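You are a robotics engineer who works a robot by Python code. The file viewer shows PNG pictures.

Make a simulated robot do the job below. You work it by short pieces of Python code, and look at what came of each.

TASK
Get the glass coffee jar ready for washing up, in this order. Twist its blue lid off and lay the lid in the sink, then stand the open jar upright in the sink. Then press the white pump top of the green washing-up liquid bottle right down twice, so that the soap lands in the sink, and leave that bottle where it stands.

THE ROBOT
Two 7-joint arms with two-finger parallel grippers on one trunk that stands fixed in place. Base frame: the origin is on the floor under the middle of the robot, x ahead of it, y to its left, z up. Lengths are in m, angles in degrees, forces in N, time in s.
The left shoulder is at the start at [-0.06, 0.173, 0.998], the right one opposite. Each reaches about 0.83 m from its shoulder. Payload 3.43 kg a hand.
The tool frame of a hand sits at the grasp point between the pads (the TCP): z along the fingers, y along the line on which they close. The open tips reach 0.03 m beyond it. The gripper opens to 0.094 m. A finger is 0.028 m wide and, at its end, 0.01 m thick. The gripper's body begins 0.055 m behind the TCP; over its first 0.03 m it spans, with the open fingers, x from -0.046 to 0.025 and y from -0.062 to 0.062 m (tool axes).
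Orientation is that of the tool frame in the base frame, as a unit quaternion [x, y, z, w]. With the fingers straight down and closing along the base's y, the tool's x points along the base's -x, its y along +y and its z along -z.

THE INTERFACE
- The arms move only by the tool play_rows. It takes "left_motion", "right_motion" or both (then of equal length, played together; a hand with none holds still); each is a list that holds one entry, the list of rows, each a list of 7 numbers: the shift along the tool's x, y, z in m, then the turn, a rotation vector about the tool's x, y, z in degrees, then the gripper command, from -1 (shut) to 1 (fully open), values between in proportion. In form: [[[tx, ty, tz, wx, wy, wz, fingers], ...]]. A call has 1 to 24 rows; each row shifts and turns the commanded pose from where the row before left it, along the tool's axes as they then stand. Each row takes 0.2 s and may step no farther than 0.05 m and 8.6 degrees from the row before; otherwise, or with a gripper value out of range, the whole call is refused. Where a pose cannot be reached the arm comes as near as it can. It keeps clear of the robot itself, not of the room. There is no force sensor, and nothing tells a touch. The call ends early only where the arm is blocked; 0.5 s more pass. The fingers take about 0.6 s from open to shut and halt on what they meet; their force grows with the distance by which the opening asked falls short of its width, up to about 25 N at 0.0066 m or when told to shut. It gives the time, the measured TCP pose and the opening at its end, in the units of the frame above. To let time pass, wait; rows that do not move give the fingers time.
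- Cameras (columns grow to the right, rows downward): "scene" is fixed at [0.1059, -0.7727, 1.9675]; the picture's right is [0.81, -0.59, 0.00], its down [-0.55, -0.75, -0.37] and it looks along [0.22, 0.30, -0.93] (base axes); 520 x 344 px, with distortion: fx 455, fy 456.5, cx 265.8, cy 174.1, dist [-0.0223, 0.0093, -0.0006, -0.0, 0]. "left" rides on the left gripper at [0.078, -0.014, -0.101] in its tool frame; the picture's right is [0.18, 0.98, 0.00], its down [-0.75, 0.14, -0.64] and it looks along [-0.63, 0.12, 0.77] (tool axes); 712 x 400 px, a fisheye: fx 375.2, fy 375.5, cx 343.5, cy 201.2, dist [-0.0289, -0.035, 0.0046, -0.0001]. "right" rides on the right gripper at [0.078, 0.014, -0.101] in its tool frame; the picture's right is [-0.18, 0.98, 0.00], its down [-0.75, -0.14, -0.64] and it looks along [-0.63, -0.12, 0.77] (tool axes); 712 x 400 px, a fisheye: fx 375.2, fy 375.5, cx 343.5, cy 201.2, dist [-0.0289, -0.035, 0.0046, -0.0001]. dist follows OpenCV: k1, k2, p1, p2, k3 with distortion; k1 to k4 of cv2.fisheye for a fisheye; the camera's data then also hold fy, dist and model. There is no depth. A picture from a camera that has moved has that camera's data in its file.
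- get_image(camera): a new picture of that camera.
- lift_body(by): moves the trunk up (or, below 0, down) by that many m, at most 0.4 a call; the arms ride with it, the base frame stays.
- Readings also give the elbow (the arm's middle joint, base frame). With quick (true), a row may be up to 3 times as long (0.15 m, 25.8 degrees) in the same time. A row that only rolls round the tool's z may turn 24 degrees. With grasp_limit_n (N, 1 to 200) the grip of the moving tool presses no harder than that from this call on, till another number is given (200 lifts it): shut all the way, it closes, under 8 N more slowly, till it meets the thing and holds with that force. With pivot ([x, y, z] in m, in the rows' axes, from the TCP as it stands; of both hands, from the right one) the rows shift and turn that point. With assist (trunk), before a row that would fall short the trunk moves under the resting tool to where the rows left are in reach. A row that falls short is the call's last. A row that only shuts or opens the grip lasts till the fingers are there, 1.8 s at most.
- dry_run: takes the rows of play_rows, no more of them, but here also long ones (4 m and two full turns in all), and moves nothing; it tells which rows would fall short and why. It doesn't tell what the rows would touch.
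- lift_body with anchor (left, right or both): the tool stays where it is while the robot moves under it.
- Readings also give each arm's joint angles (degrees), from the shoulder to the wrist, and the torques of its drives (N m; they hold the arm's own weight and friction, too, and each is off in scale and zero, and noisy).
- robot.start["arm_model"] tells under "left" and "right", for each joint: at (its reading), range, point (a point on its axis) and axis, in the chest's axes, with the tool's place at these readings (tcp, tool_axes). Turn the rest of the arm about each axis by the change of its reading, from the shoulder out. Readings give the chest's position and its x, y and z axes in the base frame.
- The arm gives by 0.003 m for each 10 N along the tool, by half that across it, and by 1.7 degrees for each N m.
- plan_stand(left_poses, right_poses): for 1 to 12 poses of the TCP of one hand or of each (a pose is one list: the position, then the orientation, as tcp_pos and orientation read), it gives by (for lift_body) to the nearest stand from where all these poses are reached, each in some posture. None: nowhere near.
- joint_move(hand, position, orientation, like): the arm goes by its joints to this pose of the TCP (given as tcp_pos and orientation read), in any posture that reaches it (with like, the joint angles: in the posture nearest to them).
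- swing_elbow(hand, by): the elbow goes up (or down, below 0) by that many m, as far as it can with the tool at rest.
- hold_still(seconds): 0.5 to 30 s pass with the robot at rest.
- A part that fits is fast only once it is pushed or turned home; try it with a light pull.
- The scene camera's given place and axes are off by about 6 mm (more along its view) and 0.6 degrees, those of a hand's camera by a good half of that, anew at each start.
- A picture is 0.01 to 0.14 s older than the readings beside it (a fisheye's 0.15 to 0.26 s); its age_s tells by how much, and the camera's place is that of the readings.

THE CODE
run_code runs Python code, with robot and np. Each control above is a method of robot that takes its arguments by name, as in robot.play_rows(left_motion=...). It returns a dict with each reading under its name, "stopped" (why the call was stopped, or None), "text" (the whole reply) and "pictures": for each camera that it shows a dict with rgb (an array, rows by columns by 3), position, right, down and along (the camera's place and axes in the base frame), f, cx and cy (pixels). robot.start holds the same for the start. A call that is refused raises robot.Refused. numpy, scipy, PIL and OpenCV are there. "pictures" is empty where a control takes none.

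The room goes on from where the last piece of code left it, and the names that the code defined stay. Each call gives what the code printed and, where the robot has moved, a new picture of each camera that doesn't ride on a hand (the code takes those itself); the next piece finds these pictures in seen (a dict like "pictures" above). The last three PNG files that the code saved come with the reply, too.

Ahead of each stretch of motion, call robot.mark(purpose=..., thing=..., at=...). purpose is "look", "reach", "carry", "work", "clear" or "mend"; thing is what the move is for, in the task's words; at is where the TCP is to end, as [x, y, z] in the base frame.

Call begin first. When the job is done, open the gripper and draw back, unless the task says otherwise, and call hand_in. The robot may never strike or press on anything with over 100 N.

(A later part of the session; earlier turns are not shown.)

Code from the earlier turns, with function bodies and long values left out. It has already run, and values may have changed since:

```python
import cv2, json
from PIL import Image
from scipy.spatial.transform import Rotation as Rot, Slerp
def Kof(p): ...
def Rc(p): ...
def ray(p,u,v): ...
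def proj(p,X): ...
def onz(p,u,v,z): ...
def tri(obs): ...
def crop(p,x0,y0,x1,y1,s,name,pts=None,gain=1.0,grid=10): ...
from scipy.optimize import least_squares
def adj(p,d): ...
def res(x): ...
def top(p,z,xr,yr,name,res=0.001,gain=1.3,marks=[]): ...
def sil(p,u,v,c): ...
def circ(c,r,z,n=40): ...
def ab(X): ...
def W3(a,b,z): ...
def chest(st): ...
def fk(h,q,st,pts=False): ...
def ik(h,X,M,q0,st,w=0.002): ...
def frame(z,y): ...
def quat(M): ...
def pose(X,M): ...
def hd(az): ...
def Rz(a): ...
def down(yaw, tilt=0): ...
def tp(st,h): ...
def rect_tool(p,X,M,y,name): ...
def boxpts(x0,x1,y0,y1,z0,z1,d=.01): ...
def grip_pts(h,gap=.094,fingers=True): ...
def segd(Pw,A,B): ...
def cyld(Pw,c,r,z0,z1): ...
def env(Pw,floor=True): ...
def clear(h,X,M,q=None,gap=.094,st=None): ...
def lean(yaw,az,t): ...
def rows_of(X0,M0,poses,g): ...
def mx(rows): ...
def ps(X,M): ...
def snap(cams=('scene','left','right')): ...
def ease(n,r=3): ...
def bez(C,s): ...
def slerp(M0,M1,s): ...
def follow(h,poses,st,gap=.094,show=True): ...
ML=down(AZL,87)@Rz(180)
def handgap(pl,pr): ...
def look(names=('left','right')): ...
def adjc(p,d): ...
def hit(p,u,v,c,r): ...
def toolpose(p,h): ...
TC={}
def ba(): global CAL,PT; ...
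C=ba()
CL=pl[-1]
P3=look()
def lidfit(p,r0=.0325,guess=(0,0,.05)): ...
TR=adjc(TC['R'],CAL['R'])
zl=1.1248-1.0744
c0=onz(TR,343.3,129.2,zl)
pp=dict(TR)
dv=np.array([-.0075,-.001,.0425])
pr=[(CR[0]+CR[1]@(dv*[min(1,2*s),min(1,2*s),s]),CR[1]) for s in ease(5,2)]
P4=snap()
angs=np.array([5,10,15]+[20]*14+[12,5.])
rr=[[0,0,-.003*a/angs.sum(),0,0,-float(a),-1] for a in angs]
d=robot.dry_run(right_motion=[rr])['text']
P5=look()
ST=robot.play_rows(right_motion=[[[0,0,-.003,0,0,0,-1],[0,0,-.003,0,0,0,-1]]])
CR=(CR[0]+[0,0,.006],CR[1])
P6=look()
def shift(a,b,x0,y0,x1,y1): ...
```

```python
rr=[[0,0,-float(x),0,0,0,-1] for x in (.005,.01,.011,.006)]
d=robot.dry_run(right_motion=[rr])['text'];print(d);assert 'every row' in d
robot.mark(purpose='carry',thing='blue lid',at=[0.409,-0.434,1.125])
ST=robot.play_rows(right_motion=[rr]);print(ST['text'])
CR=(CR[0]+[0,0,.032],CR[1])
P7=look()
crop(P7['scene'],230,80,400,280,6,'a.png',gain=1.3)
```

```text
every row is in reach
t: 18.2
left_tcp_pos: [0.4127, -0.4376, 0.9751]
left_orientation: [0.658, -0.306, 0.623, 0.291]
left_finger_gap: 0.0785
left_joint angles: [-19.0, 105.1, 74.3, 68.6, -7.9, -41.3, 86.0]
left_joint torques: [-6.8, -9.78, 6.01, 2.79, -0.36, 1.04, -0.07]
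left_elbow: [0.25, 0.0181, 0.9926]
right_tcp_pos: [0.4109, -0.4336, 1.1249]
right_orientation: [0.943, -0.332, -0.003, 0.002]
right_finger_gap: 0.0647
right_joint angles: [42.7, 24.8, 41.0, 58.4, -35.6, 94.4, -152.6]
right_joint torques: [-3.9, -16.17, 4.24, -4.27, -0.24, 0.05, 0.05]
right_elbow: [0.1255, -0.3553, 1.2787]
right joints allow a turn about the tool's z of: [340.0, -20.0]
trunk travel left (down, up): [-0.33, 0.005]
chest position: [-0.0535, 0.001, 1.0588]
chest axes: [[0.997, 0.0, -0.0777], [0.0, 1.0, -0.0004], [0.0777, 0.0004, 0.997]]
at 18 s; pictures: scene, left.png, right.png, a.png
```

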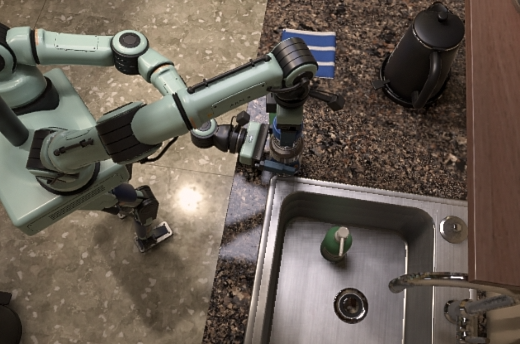

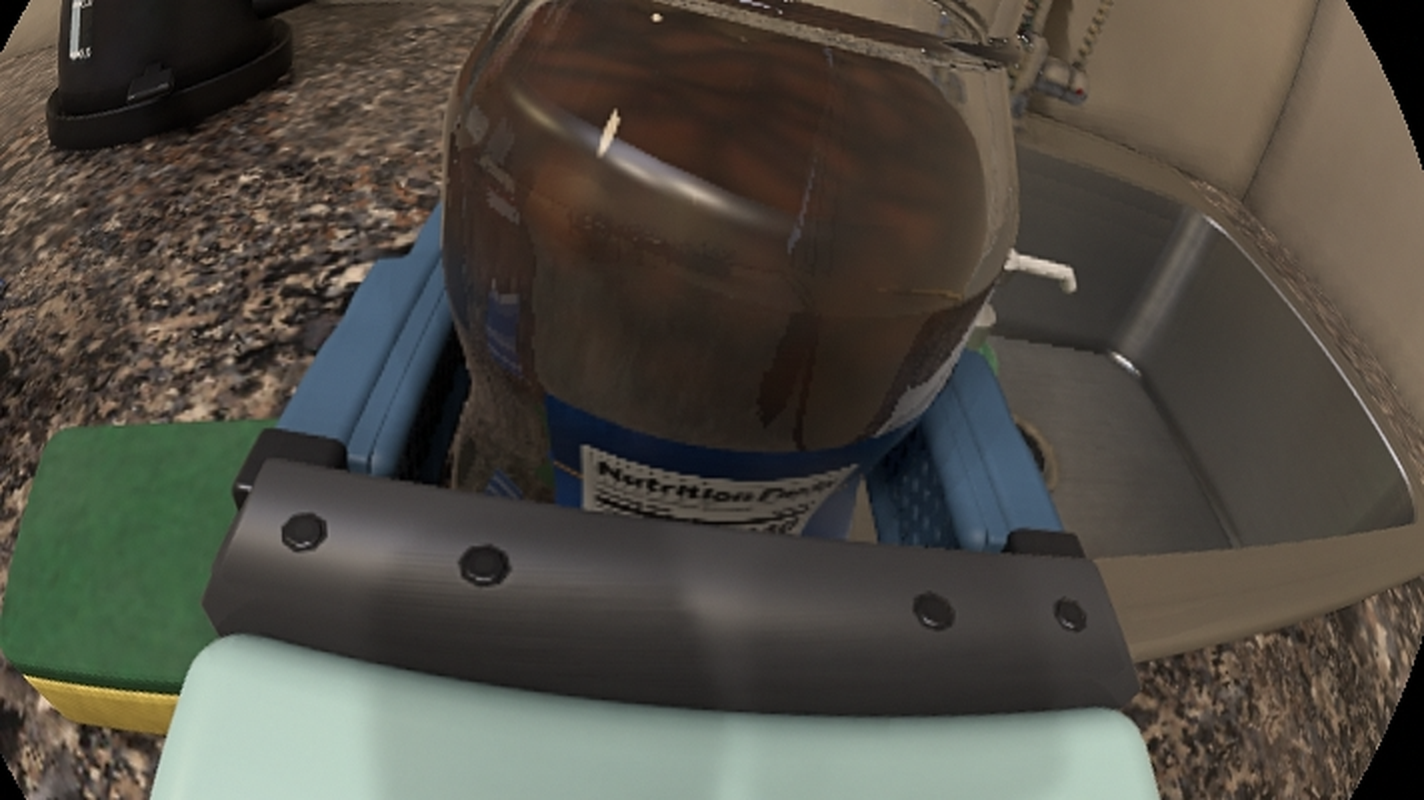

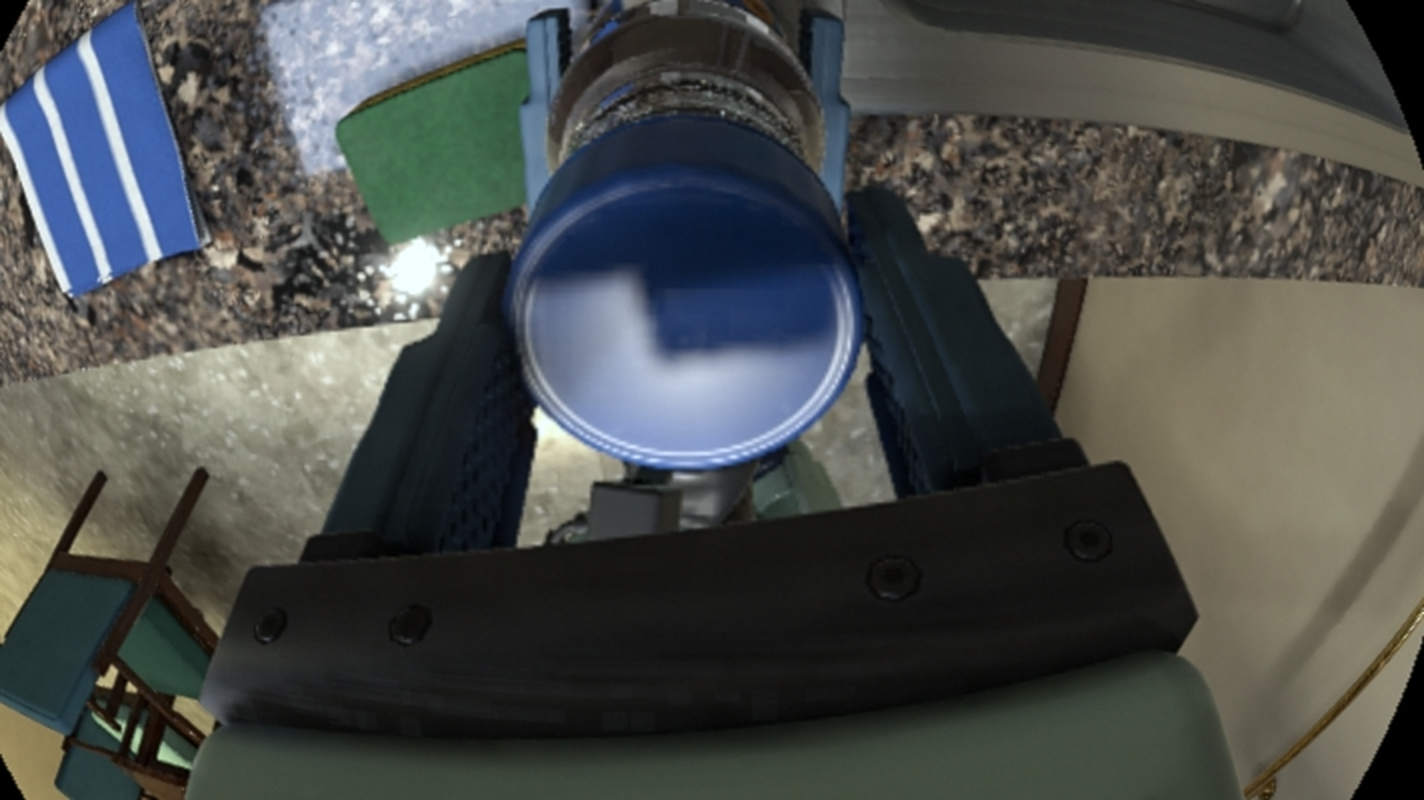

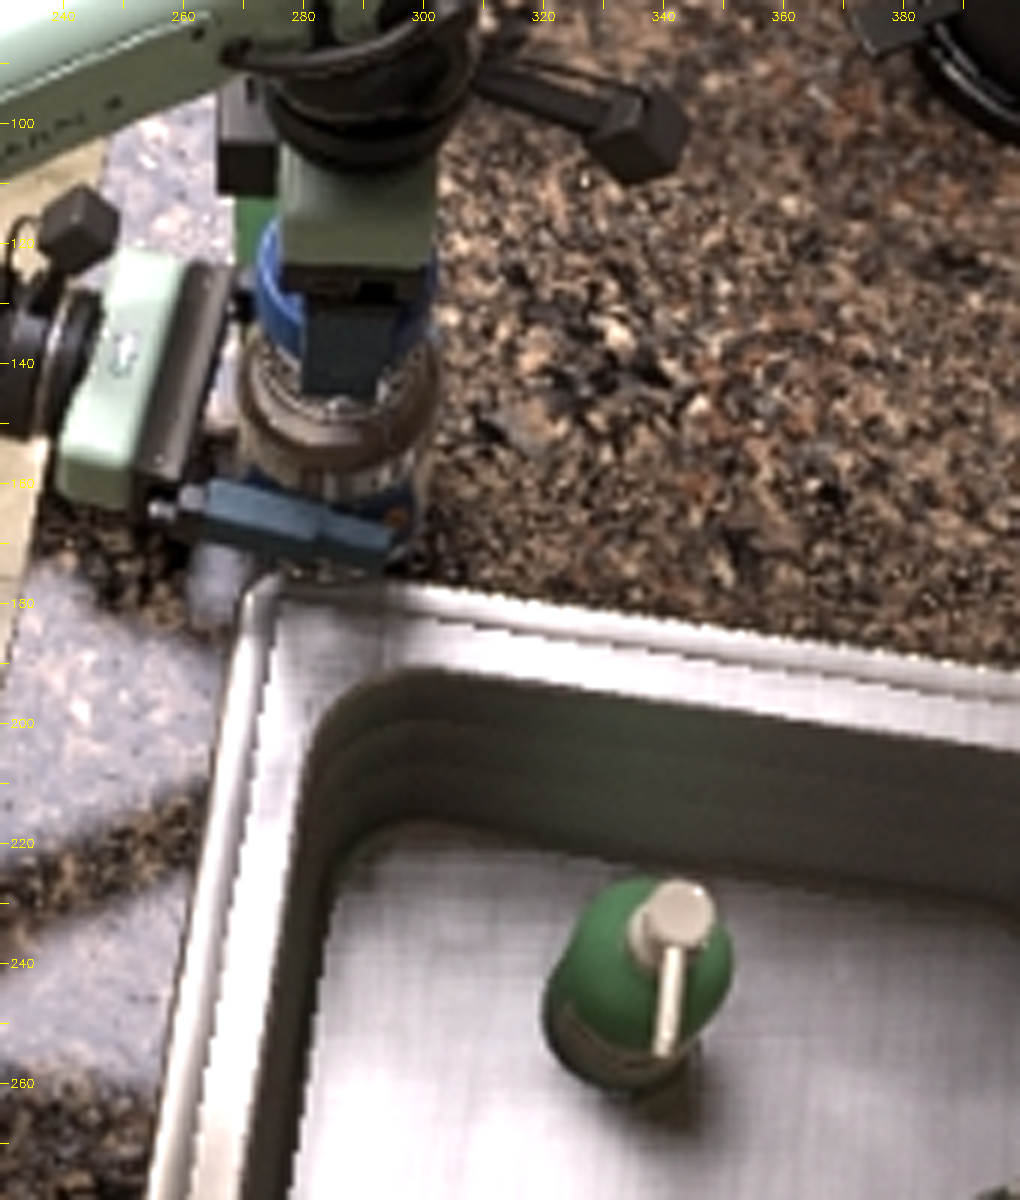

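```python
RING={'S0':[(350,287.4),(333,304),(351,323.6),(367.8,306),(338,292.5),(362,292),(338.5,317.5),(363.5,318)],
'R0':[(112,110),(99,125),(120,147),(132.8,133),(106,141),(126,116.5)],
'R1':[(124,98),(110,112),(128,134),(142.3,120),(117,129),(136.5,104.5)],
'R2':[(595,32.5),(613,8),(576,21),(583,29),(571.5,11),(610,22)]}
def rr_(x):
    r=[]
    for k,pts in RING.items():
        for u,v in pts: r.append((np.linalg.norm(onz(C[k],u,v,x[2])[:2]-x[:2])-x[3])*1000)
    return np.array(r)
so=least_squares(rr_,[.356,-.806,.74,.045]);print(so.x,so.fun.round(1))
for z in [.73,.74,.75]:
    print(z,'back floor edge a: S',[ab(onz(C['S0'],u,v,z))[0].round(4) for u,v in [(406,250),(404,330)]],'L2',[ab(onz(C['L2'],u,v,z))[0].round(4) for u,v in [(418,130),(490,143),(525,149)]],'R1',[ab(onz(C['R1'],u,v,z))[0].round(4) for u,v in [(100,152.5),(130,168.5)]])
print('rim front',[ab(onz(C['S0'],u,v,.911)) for u,v in [(280,210),(273,255),(264,330)]])
print('floor front',[ab(onz(C['S0'],u,v,.74)) for u,v in [(284,235),(279,275),(272,335)]])
```

```text
[ 0.3562 -0.8062  0.7409  0.0457] [-0.2 -0.6  0.  -0.1 -1.4  1.4 -1.  -0.5  0.9 -0.3 -1.4 -0.3 -0.2  1.3 -0.2 -1.8  1.  -0.4  0.8  0.2  0.9  0.4 -0.3  0.8 -0.2  1. ]
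0.73 back floor edge a: S [np.float64(0.9623), np.float64(0.9667)] L2 [np.float64(0.9785), np.float64(0.9759), np.float64(0.9795)] R1 [np.float64(0.9717), np.float64(0.9708)]
0.74 back floor edge a: S [np.float64(0.9596), np.float64(0.9639)] L2 [np.float64(0.9615), np.float64(0.959), np.float64(0.9625)] R1 [np.float64(0.9616), np.float64(0.9607)]
0.75 back floor edge a: S [np.float64(0.9568), np.float64(0.9611)] L2 [np.float64(0.9446), np.float64(0.9421), np.float64(0.9456)] R1 [np.float64(0.9515), np.float64(0.9506)]
rim front [array([ 0.6061, -0.1438,  0.911 ]), array([ 0.6057, -0.2544,  0.911 ]), array([ 0.6109, -0.4215,  0.911 ])]
floor front [array([ 0.6248, -0.1598,  0.74  ]), array([ 0.627 , -0.2697,  0.74  ]), array([ 0.6313, -0.4222,  0.74  ])]
at 18 s; pictures: none, as the robot has not moved
```

```python
print('spout tip',ab(tri([(C['S0'],394,286),(C['R1'],34,242)])[0]),tri([(C['S0'],394,286),(C['R1'],34,242)])[1])
BOT=PT['pump'][:2];NOZ=PT['noz'];print(ab(PT['pump']),ab(NOZ))
from scipy.interpolate import CubicSpline, PchipInterpolator
def spline_path(keys,n,r=3,wrot=.12,ss=None):
    Xs=np.array([k[0] for k in keys]);Ms=[k[1] for k in keys]
    d=[0]+[np.hypot(np.linalg.norm(b[0]-a[0]),wrot*Rot.from_matrix(a[1].T@b[1]).magnitude()) for a,b in zip(keys[:-1],keys[1:])]
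    t=np.cumsum(d);t/=t[-1]
    cs=PchipInterpolator(t,np.array([ab(x) for x in Xs]))
    from scipy.spatial.transform import RotationSpline
    rs=RotationSpline(t,Rot.from_matrix(np.array(Ms)))
    return [(W3(*cs(s)),rs(s).as_matrix()) for s in (np.clip(ease(n,r),0,1) if ss is None else ss)]
LP=(.69,-.297)
keys=[CR,(W3(.625,-.10,1.115),lean(132,-45,4)),(W3(.668,-.235,1.05),lean(117,-55,6)),(W3(.69,-.292,.95),lean(109,-58,3)),(W3(*LP,.86),down(107)),(W3(*LP,.79),down(107))]
pr=spline_path(keys,18,3)
rr=rows_of(*CR,pr,-1);print(mx(rr))
Q=follow('right',pr,ST,gap=.065)
zL=ML[:,2]
plk=[CL,(CL[0]-.085*zL,ML),(CL[0]-.16*zL+[.015,.025,.02],ML),(CL[0]-.19*zL+[.04,.075,.04],ML)]
pl=[CL]*4+spline_path(plk,14,3)
gl=[.66,.75,.88]+[1]*15
rl=rows_of(*CL,pl,gl);print(mx(rl))
Q=follow('left',pl[4:],ST)
print(handgap(pl,pr))
print(robot.dry_run(left_motion=[rl],right_motion=[rr])['text'])
```

```text
spout tip [ 0.8354 -0.3208  1.1192] [0.0014, 0.0014]
[ 0.7587 -0.1788  0.9266] [ 0.7595 -0.2281  0.9224]
(np.float64(0.0374), np.float64(3.8))
0 [ 0.404 -0.441  1.123] [  45.   23.   41.   60.  -35.   93. -153.] 0.0 0.0 {'counter': 0.184, 'floor': 0.353, 'bottle': 0.238, 'tap': 0.291, 'arm': 0.267}
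1 [ 0.397 -0.457  1.123] [  47.   23.   41.   60.  -34.   92. -153.] 0.0 0.0 {'counter': 0.183, 'floor': 0.352, 'bottle': 0.228, 'tap': 0.273, 'arm': 0.267}
2 [ 0.386 -0.48   1.12 ] [  50.   22.   40.   61.  -33.   90. -154.] 0.0 0.0 {'counter': 0.18, 'floor': 0.349, 'bottle': 0.213, 'tap': 0.245, 'arm': 0.267}
3 [ 0.372 -0.511  1.115] [  54.   21.   39.   61.  -32.   87. -155.] 0.0 0.0 {'counter': 0.175, 'floor': 0.344, 'bottle': 0.197, 'tap': 0.211, 'arm': 0.267}
4 [ 0.357 -0.541  1.108] [  58.   21.   38.   60.  -31.   85. -156.] 0.0 0.0 {'counter': 0.168, 'floor': 0.337, 'bottle': 0.183, 'tap': 0.179, 'arm': 0.254}
5 [ 0.341 -0.571  1.096] [  61.   22.   37.   59.  -30.   83. -157.] 0.0 0.0 {'counter': 0.156, 'floor': 0.324, 'bottle': 0.168, 'tap': 0.148, 'arm': 0.228}
6 [ 0.326 -0.6    1.08 ] [  64.   24.   36.   58.  -29.   81. -158.] 0.0 0.0 {'counter': 0.141, 'floor': 0.308, 'bottle': 0.144, 'tap': 0.121, 'arm': 0.203}
7 [ 0.313 -0.626  1.061] [  66.   26.   34.   56.  -29.   79. -158.] 0.0 0.0 {'counter': 0.125, 'floor': 0.29, 'bottle': 0.121, 'tap': 0.101, 'arm': 0.18}
8 [ 0.302 -0.647  1.041] [  67.   30.   33.   53.  -29.   79. -158.] 0.0 0.0 {'counter': 0.107, 'floor': 0.269, 'bottle': 0.101, 'tap': 0.085, 'arm': 0.161}
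9 [ 0.293 -0.669  1.014] [  68.   34.   32.   50.  -30.   78. -158.] 0.0 0.0 {'counter': 0.086, 'floor': 0.242, 'bottle': 0.071, 'tap': 0.064, 'arm': 0.14}
10 [ 0.286 -0.686  0.981] [  68.   39.   31.   46.  -30.   78. -158.] 0.0 0.0 {'counter': 0.065, 'floor': 0.21, 'bottle': 0.047, 'tap': 0.05, 'arm': 0.121}
11 [ 0.281 -0.695  0.948] [  68.   43.   30.   44.  -31.   77. -157.] 0.0 0.0 {'counter': 0.052, 'floor': 0.177, 'bottle': 0.041, 'tap': 0.049, 'arm': 0.108}
12 [ 0.279 -0.697  0.914] [  68.   46.   30.   43.  -31.   75. -156.] 0.0 0.0 {'counter': 0.046, 'floor': 0.144, 'bottle': 0.038, 'tap': 0.056, 'arm': 0.098}
13 [ 0.278 -0.698  0.878] [  68.   50.   29.   41.  -32.   74. -156.] 0.0 0.0 {'counter': 0.037, 'floor': 0.108, 'bottle': 0.027, 'tap': 0.077, 'arm': 0.09}
14 [ 0.278 -0.698  0.843] [  68.   54.   28.   40.  -32.   71. -156.] 0.0 0.0 {'counter': 0.027, 'floor': 0.073, 'bottle': 0.026, 'tap': 0.106, 'arm': 0.091}
15 [ 0.278 -0.698  0.816] [  68.   57.   28.   40.  -33.   69. -156.] 0.0 0.0 {'counter': 0.025, 'floor': 0.046, 'bottle': 0.025, 'tap': 0.129, 'arm': 0.08}
16 [ 0.278 -0.698  0.799] [  68.   59.   28.   39.  -33.   68. -156.] 0.0 0.0 {'counter': 0.023, 'floor': 0.029, 'bottle': 0.026, 'tap': 0.142, 'arm': 0.064}
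17 [ 0.278 -0.698  0.79 ] [  68.   60.   27.   38.  -33.   67. -156.] 0.0 0.0 {'counter': 0.022, 'floor': 0.02, 'bottle': 0.028, 'tap': 0.149, 'arm': 0.056}
(np.float64(0.024), np.float64(0.0))
0 [ 0.405 -0.434  0.974] [-18. 105.  74.  71.  -8. -43.  86.] 0.0 0.0 {'counter': 0.021, 'floor': 0.19, 'bottle': 0.154, 'tap': 0.323, 'arm': 0.068}
1 [ 0.397 -0.425  0.974] [-16. 105.  74.  76.  -8. -46.  85.] 0.0 0.0 {'counter': 0.021, 'floor': 0.19, 'bottle': 0.163, 'tap': 0.331, 'arm': 0.078}
2 [ 0.385 -0.412  0.975] [-14. 105.  73.  82.  -8. -49.  85.] 0.0 0.0 {'counter': 0.022, 'floor': 0.191, 'bottle': 0.177, 'tap': 0.344, 'arm': 0.093}
3 [ 0.371 -0.394  0.976] [-10. 104.  72.  89.  -8. -53.  84.] 0.0 0.0 {'counter': 0.025, 'floor': 0.192, 'bottle': 0.197, 'tap': 0.361, 'arm': 0.113}
4 [ 0.357 -0.377  0.978] [ -8. 103.  71.  95.  -8. -57.  83.] 0.0 0.0 {'counter': 0.04, 'floor': 0.194, 'bottle': 0.218, 'tap': 0.379, 'arm': 0.134}
5 [ 0.345 -0.358  0.981] [ -5. 103.  71. 101.  -8. -60.  83.] 0.0 0.0 {'counter': 0.057, 'floor': 0.197, 'bottle': 0.239, 'tap': 0.398, 'arm': 0.155}
6 [ 0.335 -0.337  0.987] [ -2. 101.  71. 107.  -7. -63.  82.] 0.0 0.0 {'counter': 0.062, 'floor': 0.203, 'bottle': 0.262, 'tap': 0.418, 'arm': 0.177}
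7 [ 0.327 -0.316  0.994] [  1. 100.  71. 113.  -6. -65.  81.] 0.0 0.0 {'counter': 0.07, 'floor': 0.21, 'bottle': 0.286, 'tap': 0.439, 'arm': 0.189}
8 [ 0.322 -0.295  1.001] [  4.  98.  71. 118.  -5. -67.  81.] 0.0 0.0 {'counter': 0.077, 'floor': 0.217, 'bottle': 0.309, 'tap': 0.46, 'arm': 0.191}
9 [ 0.32  -0.274  1.007] [  7.  97.  71. 122.  -4. -68.  80.] 0.0 0.0 {'counter': 0.087, 'floor': 0.223, 'bottle': 0.33, 'tap': 0.48, 'arm': 0.194}
10 [ 0.32  -0.252  1.014] [ 10.  95.  72. 126.  -3. -68.  80.] 0.0 0.0 {'counter': 0.098, 'floor': 0.23, 'bottle': 0.352, 'tap': 0.5, 'arm': 0.198}
11 [ 0.323 -0.235  1.019] [ 13.  93.  73. 129.  -2. -68.  80.] 0.0 0.0 {'counter': 0.107, 'floor': 0.235, 'bottle': 0.368, 'tap': 0.516, 'arm': 0.201}
12 [ 0.326 -0.224  1.022] [ 15.  92.  73. 130.  -1. -67.  79.] 0.0 0.0 {'counter': 0.113, 'floor': 0.238, 'bottle': 0.379, 'tap': 0.527, 'arm': 0.204}
13 [ 0.327 -0.218  1.024] [ 16.  91.  73. 131.  -0. -67.  79.] 0.0 0.0 {'counter': 0.116, 'floor': 0.24, 'bottle': 0.384, 'tap': 0.532, 'arm': 0.205}
[0.06, 0.068, 0.082, 0.099, 0.091, 0.09, 0.108, 0.141, 0.177, 0.212, 0.237, 0.263, 0.286, 0.311, 0.336, 0.358, 0.373, 0.382]
every row is in reach
at 18 s; pictures: scene
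```

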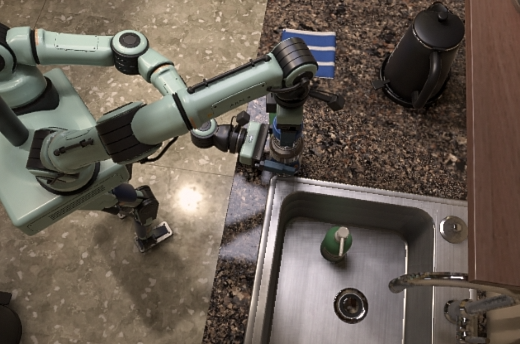

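```python
keys[-1]=(W3(*LP,.7765),down(107))
v=np.array([.25,.5,.75]+[1]*11+[.85,.7,.5,.35,.2,.1]);ss=np.cumsum(v)/v.sum()
pr=spline_path(keys,20,ss=np.clip(ss,0,1))
rr=rows_of(*CR,pr,-1);print(mx(rr),[round(p[0][2],3) for p in pr[-8:]])
plk=[CL,(CL[0]-.085*zL,ML),(CL[0]-.15*zL+[.015,.025,.02],ML)]
pl=[CL]*4+spline_path(plk,11,3);pl+=[pl[-1]]*5
gl=[.66,.75,.88]+[1]*17
rl=rows_of(*CL,pl,gl);print(mx(rl),pl[-1][0])
d=robot.dry_run(left_motion=[rl],right_motion=[rr])['text'];print(d);assert 'every row' in d
robot.mark(purpose='carry',thing='blue lid',at=list(map(float,pr[-1][0])))
ST=robot.play_rows(left_motion=[rl],right_motion=[rr]);print(ST['text'])
CL=pl[-1];CR=pr[-1];print(CR[0])
P8=look()
crop(P8['scene'],230,100,420,344,5,'a.png',gain=1.3)
```

```text
(np.float64(0.0377), np.float64(3.84)) [np.float64(0.909), np.float64(0.873), np.float64(0.843), np.float64(0.818), np.float64(0.8), np.float64(0.787), np.float64(0.78), np.float64(0.776)]
(np.float64(0.0213), np.float64(0.0)) [ 0.3278 -0.2984  1.0018]
every row is in reach
t: 22.6
left_tcp_pos: [0.3309, -0.2992, 1.0028]
left_orientation: [0.658, -0.306, 0.624, 0.291]
left_finger_gap: 0.0939
left_joint angles: [3.7, 97.9, 71.2, 116.1, -4.6, -65.1, 81.0]
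left_joint torques: [-4.54, -7.57, 8.31, 1.36, -1.18, 0.24, 0.0]
left_elbow: [0.289, 0.1457, 0.9837]
right_tcp_pos: [0.2776, -0.6995, 0.7777]
right_orientation: [0.804, -0.594, 0.0, 0.001]
right_finger_gap: 0.0647
right_joint angles: [66.0, 61.8, 24.3, 35.4, -30.8, 66.9, -157.7]
right_joint torques: [-2.12, -21.17, 2.47, -4.77, -0.14, 0.04, 0.02]
right_elbow: [0.1146, -0.4667, 1.0725]
left joints allow a turn about the tool's z of: [340.0, -110.0]
right joints allow a turn about the tool's z of: [340.0, -20.0]
trunk travel left (down, up): [-0.33, 0.005]
chest position: [-0.054, 0.0008, 1.0593]
chest axes: [[0.997, 0.0, -0.0776], [0.0, 1.0, 0.0], [0.0776, 0.0, 0.997]]
[ 0.2779 -0.6979  0.7765]
at 23 s; pictures: scene, left.png, right.png, a.png
```

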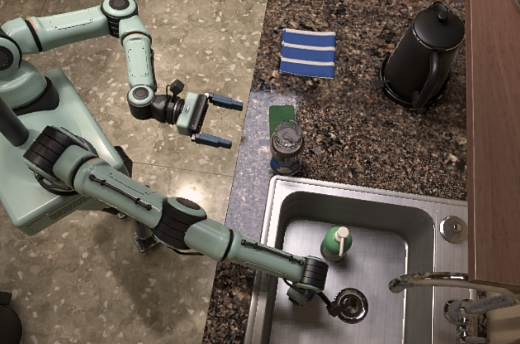

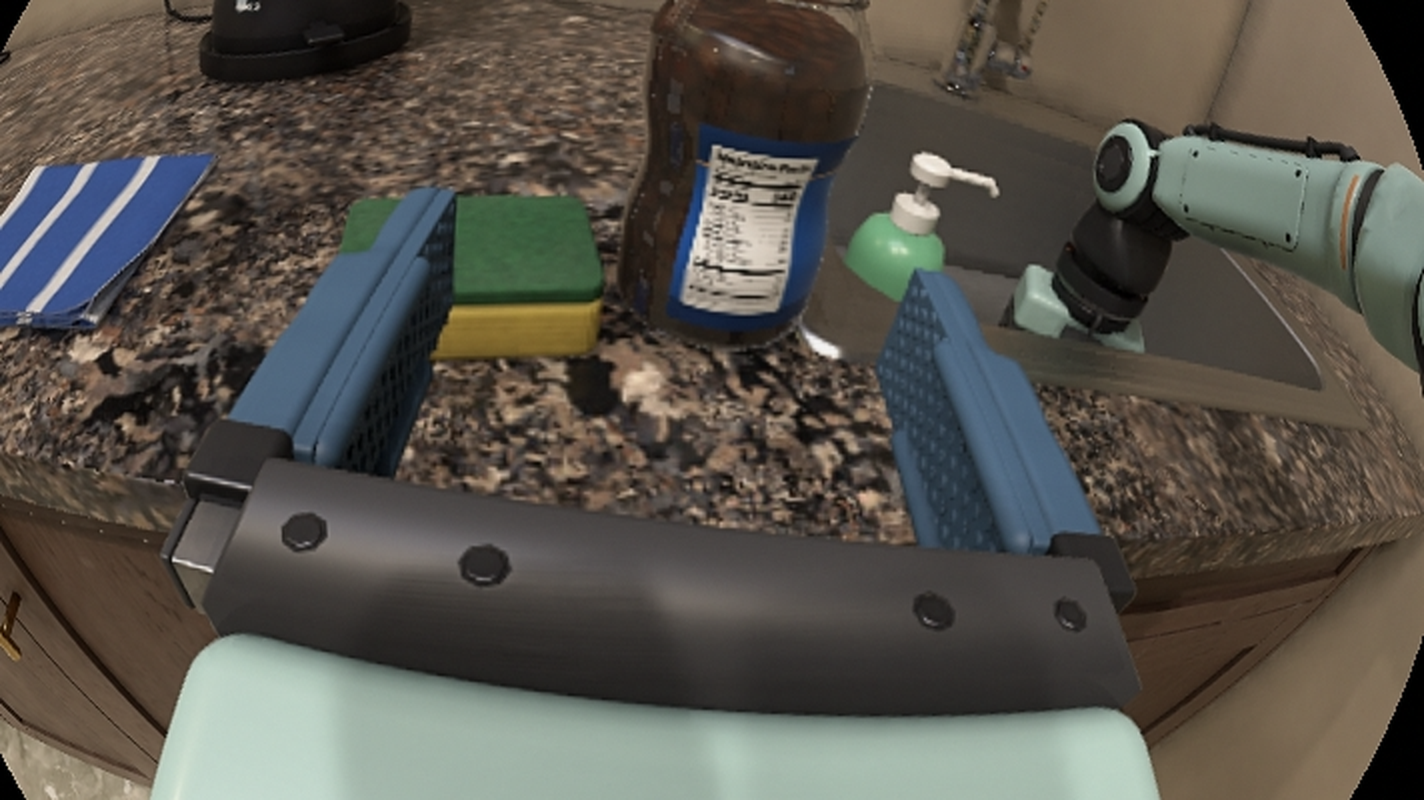

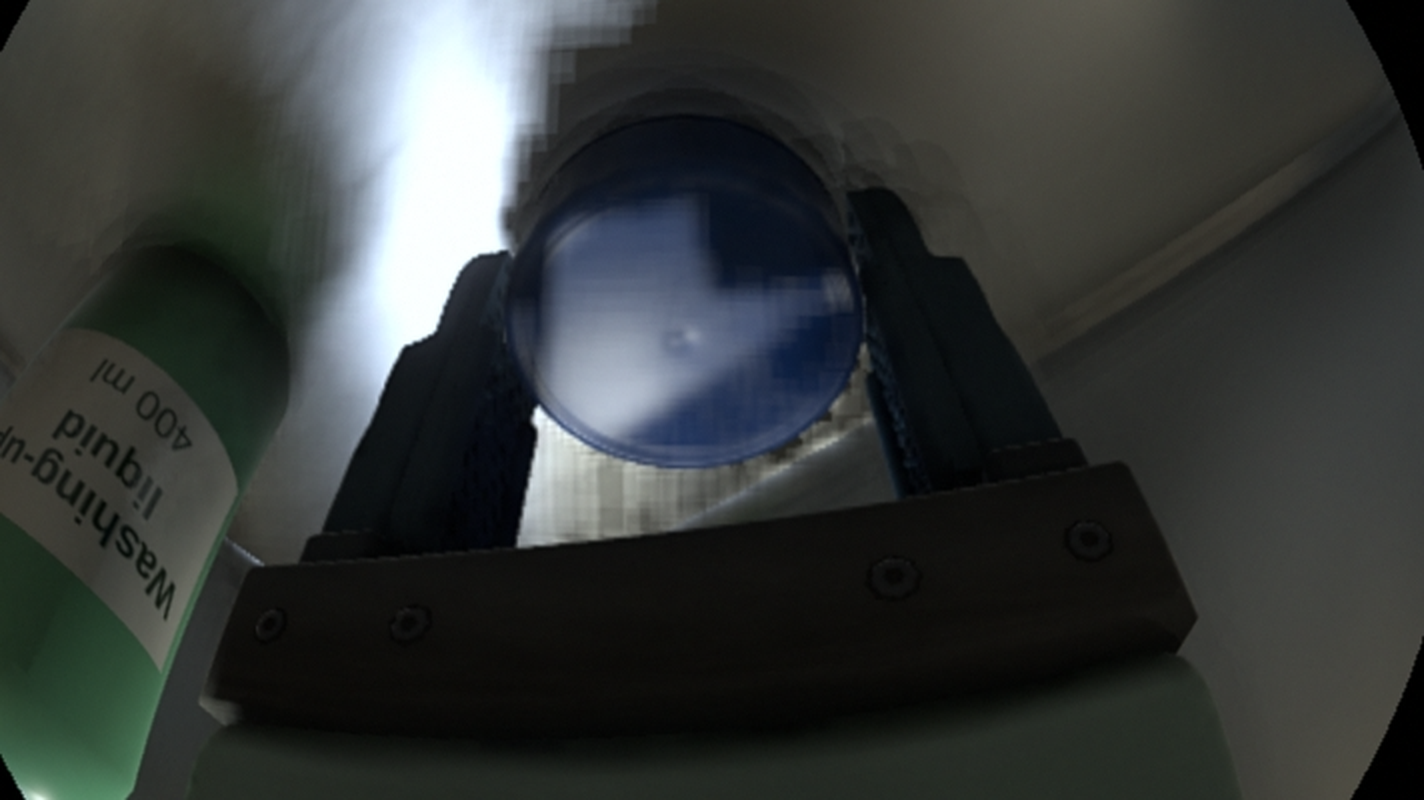

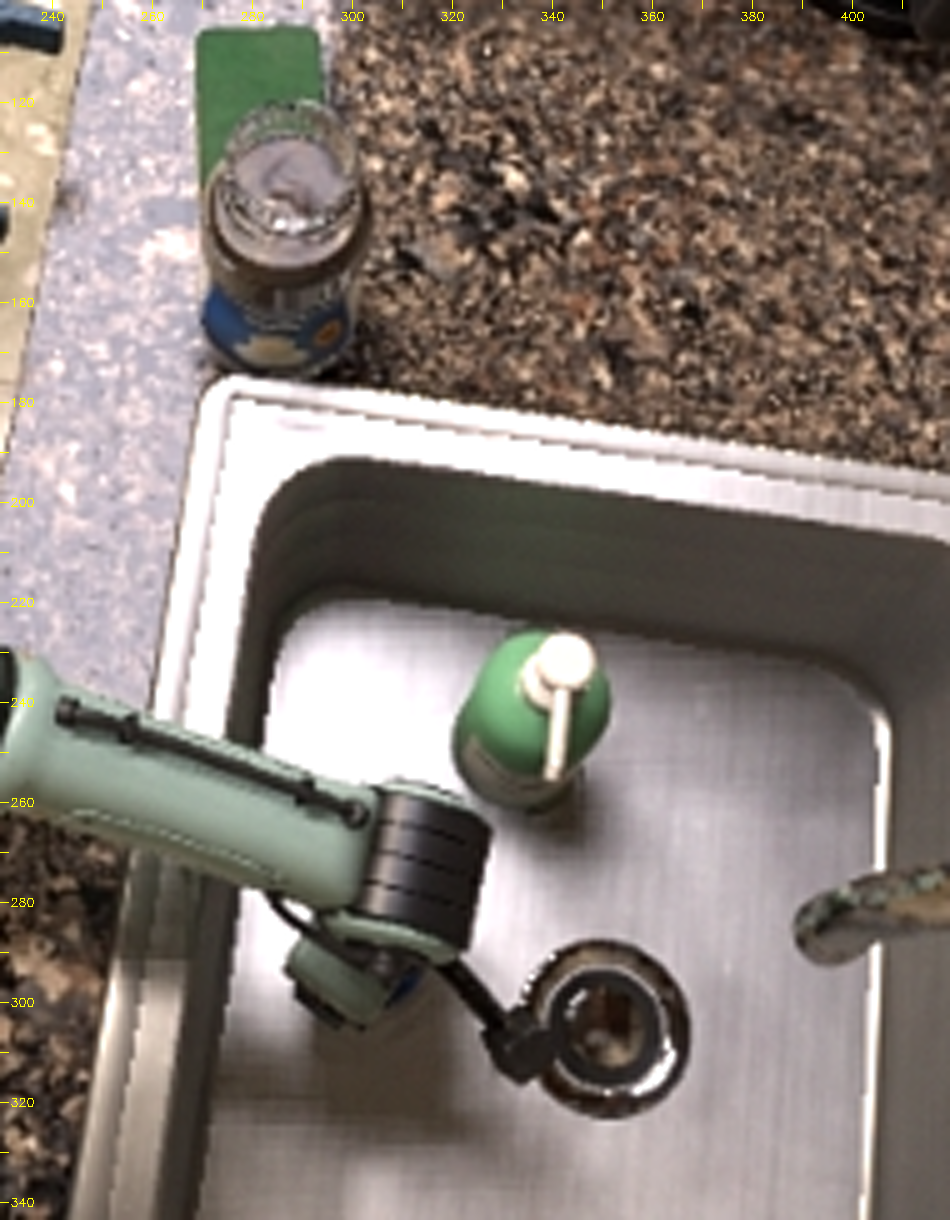

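```python
R8=adjc(P8['right'],CAL['R']);print(toolpose(P8['right'],'right')[0])
print([sil(R8,u,v,BOT) for u,v in [(144,200),(119,250),(82,335),(32,163),(10,188)]])
for r_ in (.029,.032,.035): print(r_,[hit(R8,u,v,BOT,r_).round(4) for u,v in [(95,124),(115,134),(75,124)]])
for z in(.73,.74,.75):print(z,[ab(onz(R8,u,v,z))[0].round(4) for u,v in [(520,162),(600,115),(680,62)]])
crop(P8['right'],0,60,480,280,3,'a.png',gain=2.5)
print('lid bottom in tool',hit(TR,343,57,np.zeros(2),.0325),'lid centre',onz(TR,341.5,170,.008))
```

```text
[ 0.2779 -0.6993  0.7769]
[(0.0335, 0.7336), (0.034, 0.7716), (0.0335, 0.8225), (0.0325, 0.7681), (0.0335, 0.7885)]
code17:45: RuntimeWarning: invalid value encountered in sqrt
  o,d=ray(p,u,v);e=o[:2]-c;A=d[:2]@d[:2];B=e@d[:2];t=(-B-np.sqrt(B*B-A*(e@e-r*r)))/A;return o+t*d
0.029 [array([ 0.4043, -0.6913,  0.733 ]), array([ 0.3919, -0.6855,  0.7331]), array([nan, nan, nan])]
0.032 [array([ 0.401 , -0.6936,  0.737 ]), array([ 0.3896, -0.6875,  0.7363]), array([ 0.4143, -0.6946,  0.7386])]
0.035 [array([ 0.398 , -0.6958,  0.7407]), array([ 0.3873, -0.6895,  0.7395]), array([ 0.4091, -0.6979,  0.7442])]
0.73 [np.float64(0.6169), np.float64(0.6153), np.float64(0.6135)]
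0.74 [np.float64(0.626), np.float64(0.6245), np.float64(0.6228)]
0.75 [np.float64(0.6351), np.float64(0.6337), np.float64(0.6321)]
lid bottom in tool [0.0319 0.0062 0.0336] lid centre [-0.0008 -0.0005  0.008 ]
at 23 s; pictures: a.png
```

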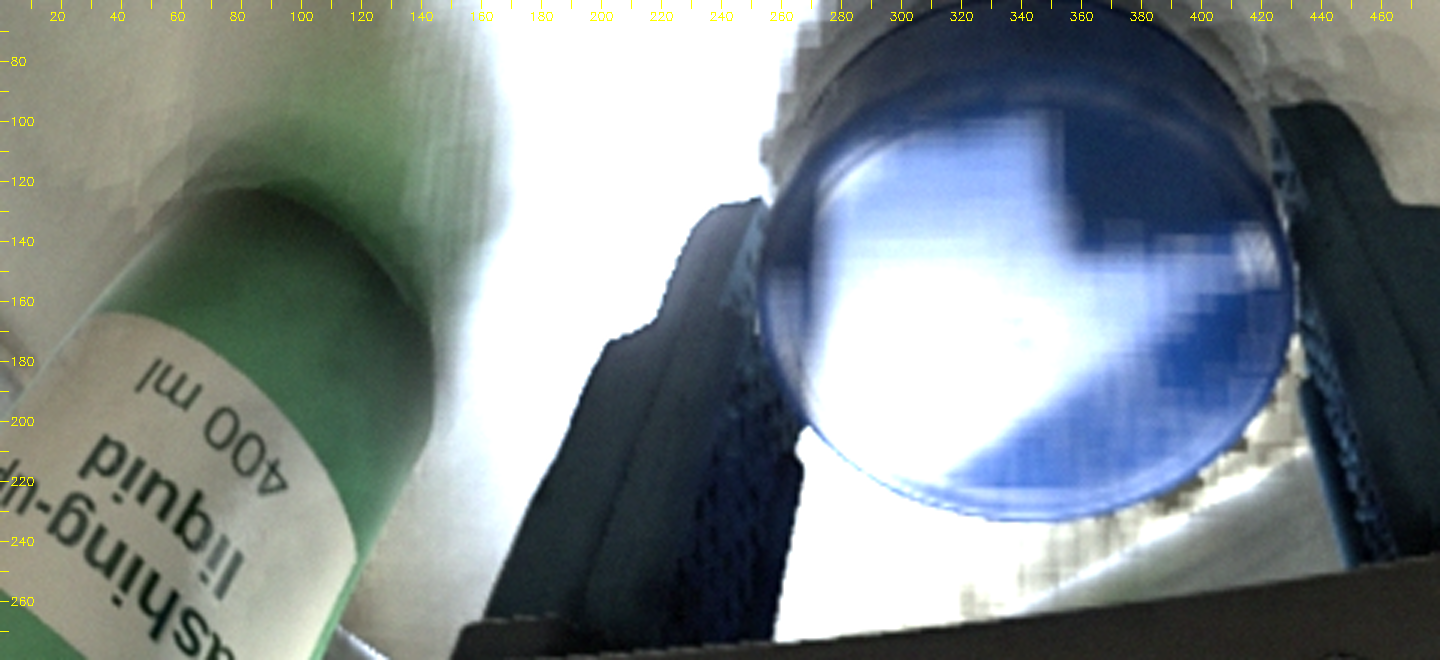

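```python
robot.mark(purpose='carry',thing='blue lid',at=[0.278,-0.698,0.7705])
ST=robot.play_rows(right_motion=[[[0,0,.0035,0,0,0,-1],[0,0,.0025,0,0,0,-1]]]);print(ST['text'])
CR=(CR[0]-[0,0,.006],CR[1])
P9=look(['right'])
R9=adjc(P9['right'],CAL['R']);print(toolpose(P9['right'],'right')[0])
print('label shift',shift(P8['right'],P9['right'],20,170,110,290),'expected for 6mm',proj(adj(R8,np.array([0,0,-.006,0,0,0])),hit(R8,65,230,BOT,.0333))-[65,230],'lid',shift(P8['right'],P9['right'],290,190,400,245))
```

```text
t: 23.3
left_tcp_pos: [0.3308, -0.299, 1.0029]
left_orientation: [0.658, -0.306, 0.623, 0.291]
left_finger_gap: 0.0939
left_joint angles: [3.7, 97.9, 71.2, 116.1, -4.6, -65.1, 81.0]
left_joint torques: [-4.68, -7.73, 8.29, 1.25, -1.19, 0.22, 0.04]
left_elbow: [0.289, 0.1457, 0.9837]
right_tcp_pos: [0.2795, -0.6993, 0.7718]
right_orientation: [0.804, -0.594, 0.0, 0.001]
right_finger_gap: 0.0647
right_joint angles: [65.9, 62.4, 24.2, 35.2, -30.8, 66.4, -157.7]
right_joint torques: [-1.99, -20.89, 2.31, -4.11, -0.11, 0.04, 0.11]
right_elbow: [0.1128, -0.4666, 1.0677]
right joints allow a turn about the tool's z of: [340.0, -20.0]
trunk travel left (down, up): [-0.33, 0.005]
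chest position: [-0.054, 0.0009, 1.0593]
chest axes: [[0.997, 0.0, -0.0775], [0.0, 1.0, -0.0001], [0.0775, 0.0001, 0.997]]
[ 0.2769 -0.7003  0.7705]
label shift [-7.27 12.65] expected for 6mm [[-6.4195 10.9552]] lid [-0.02 -0.49]
at 23 s; pictures: scene, right.png
```

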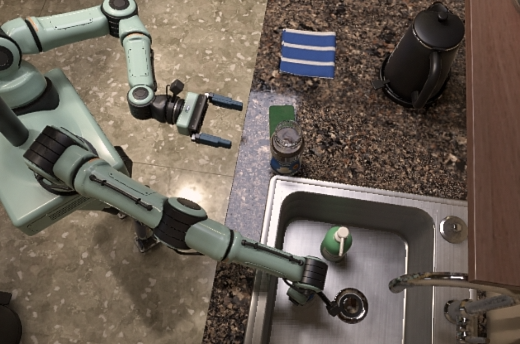

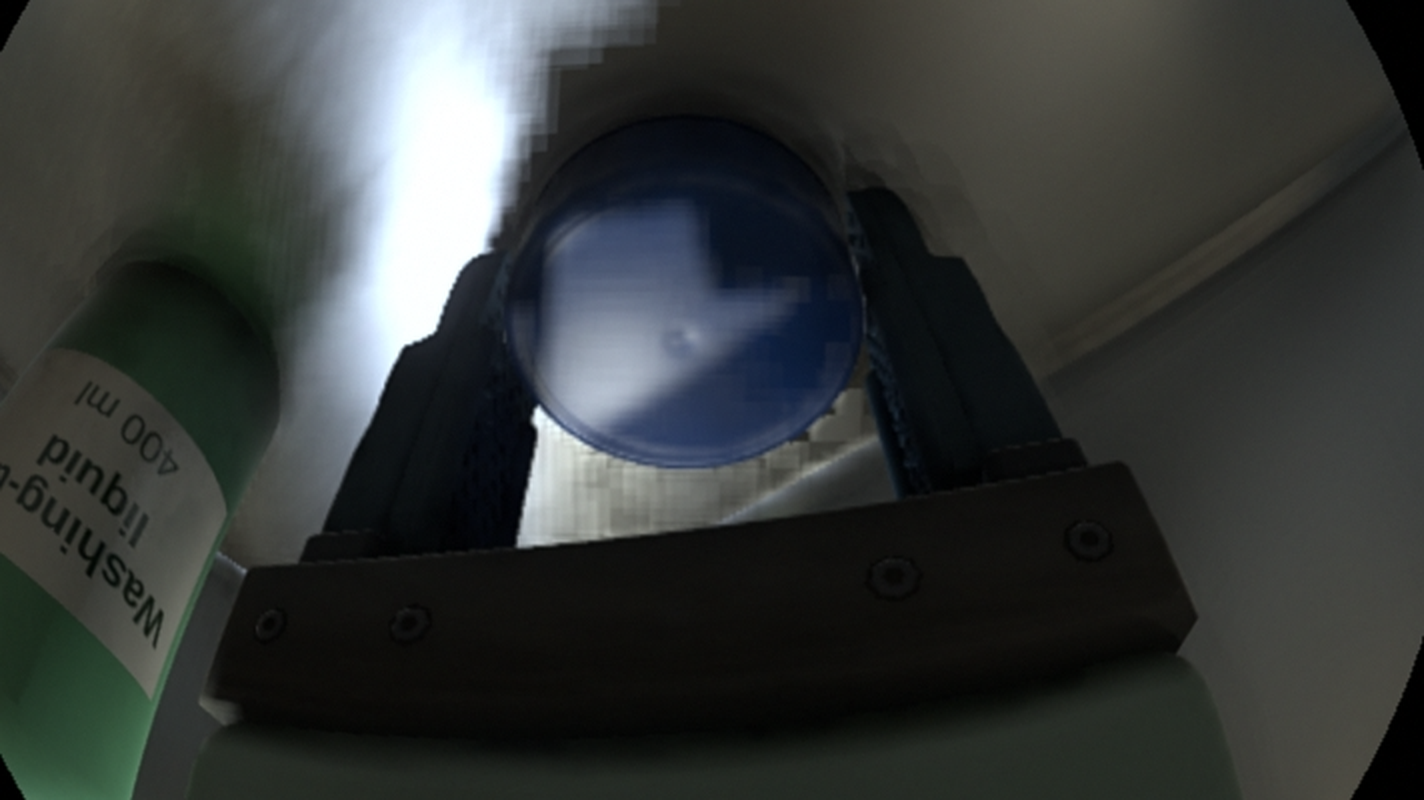

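```python
ST=robot.play_rows(right_motion=[[[0,0,.003,0,0,0,-1]]]);print(ST['right_tcp_pos'],ST['right_joint torques'])
CR=(CR[0]-[0,0,.003],CR[1])
P10=look(['right'])
print(toolpose(P10['right'],'right')[0])
print('label shift',shift(P9['right'],P10['right'],10,180,100,300),'lid',shift(P9['right'],P10['right'],290,190,400,245))
```

```text
[0.2794, -0.6994, 0.7716] [-1.41, -18.36, 2.28, -3.29, -0.12, -0.33, 0.07]
[ 0.2789 -0.7005  0.7704]
label shift [-1.39  1.05] lid [0.01 0.  ]
at 24 s; pictures: scene, right.png
```

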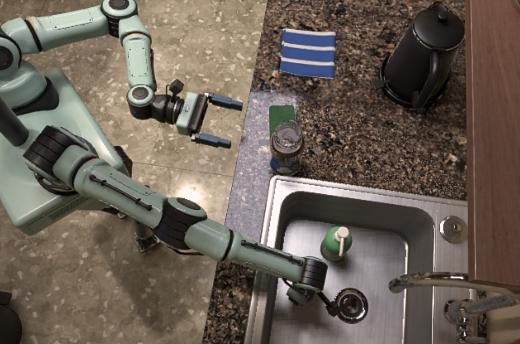

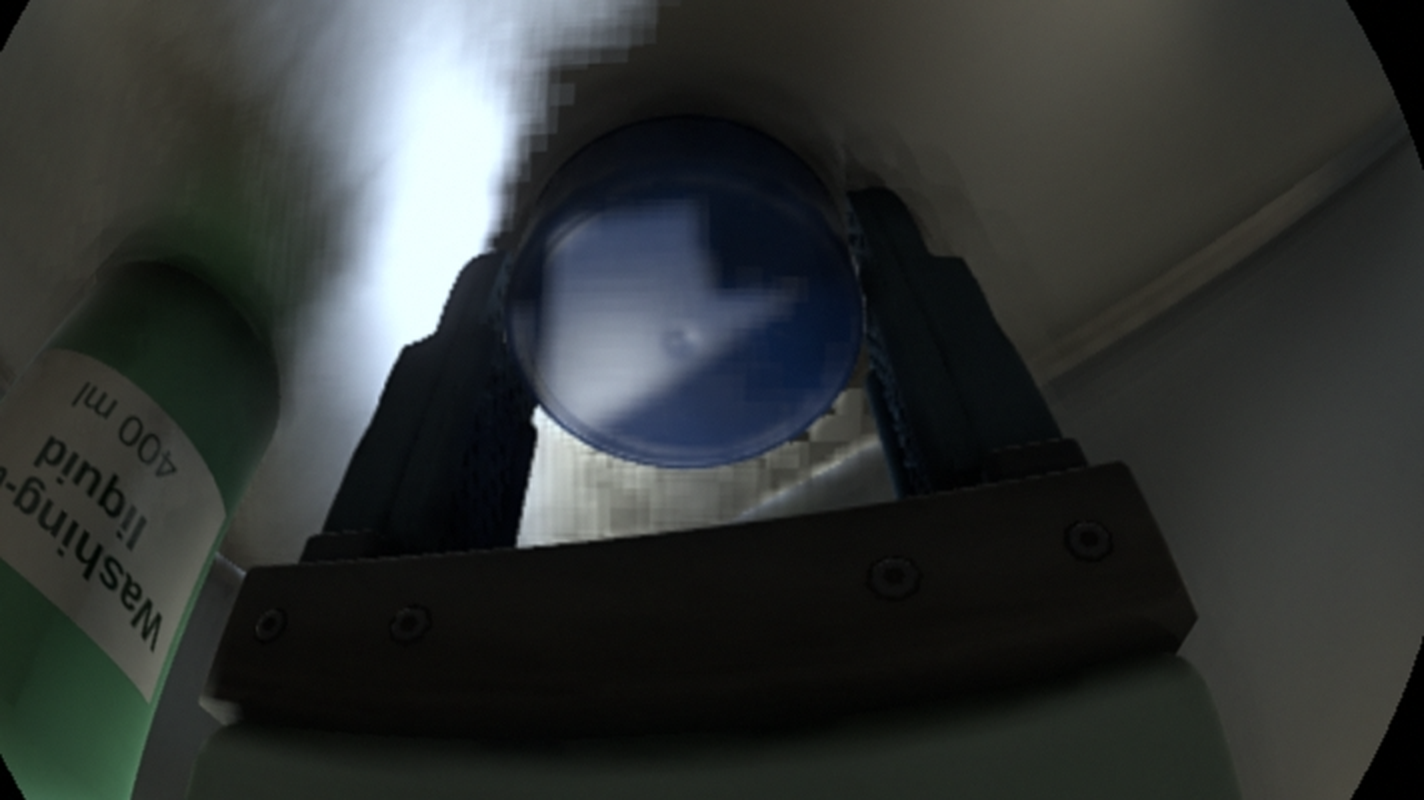

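```python
ZF=.737
crop(P10['scene'],255,105,320,185,12,'a.png',gain=1.5)
crop(P10['left'],290,0,460,185,6,'b.png',gain=1.6)
crop(P7['right'],250,0,440,110,6,'c.png',gain=1.8)
```

```text
at 24 s; pictures: a.png, b.png, c.png
```

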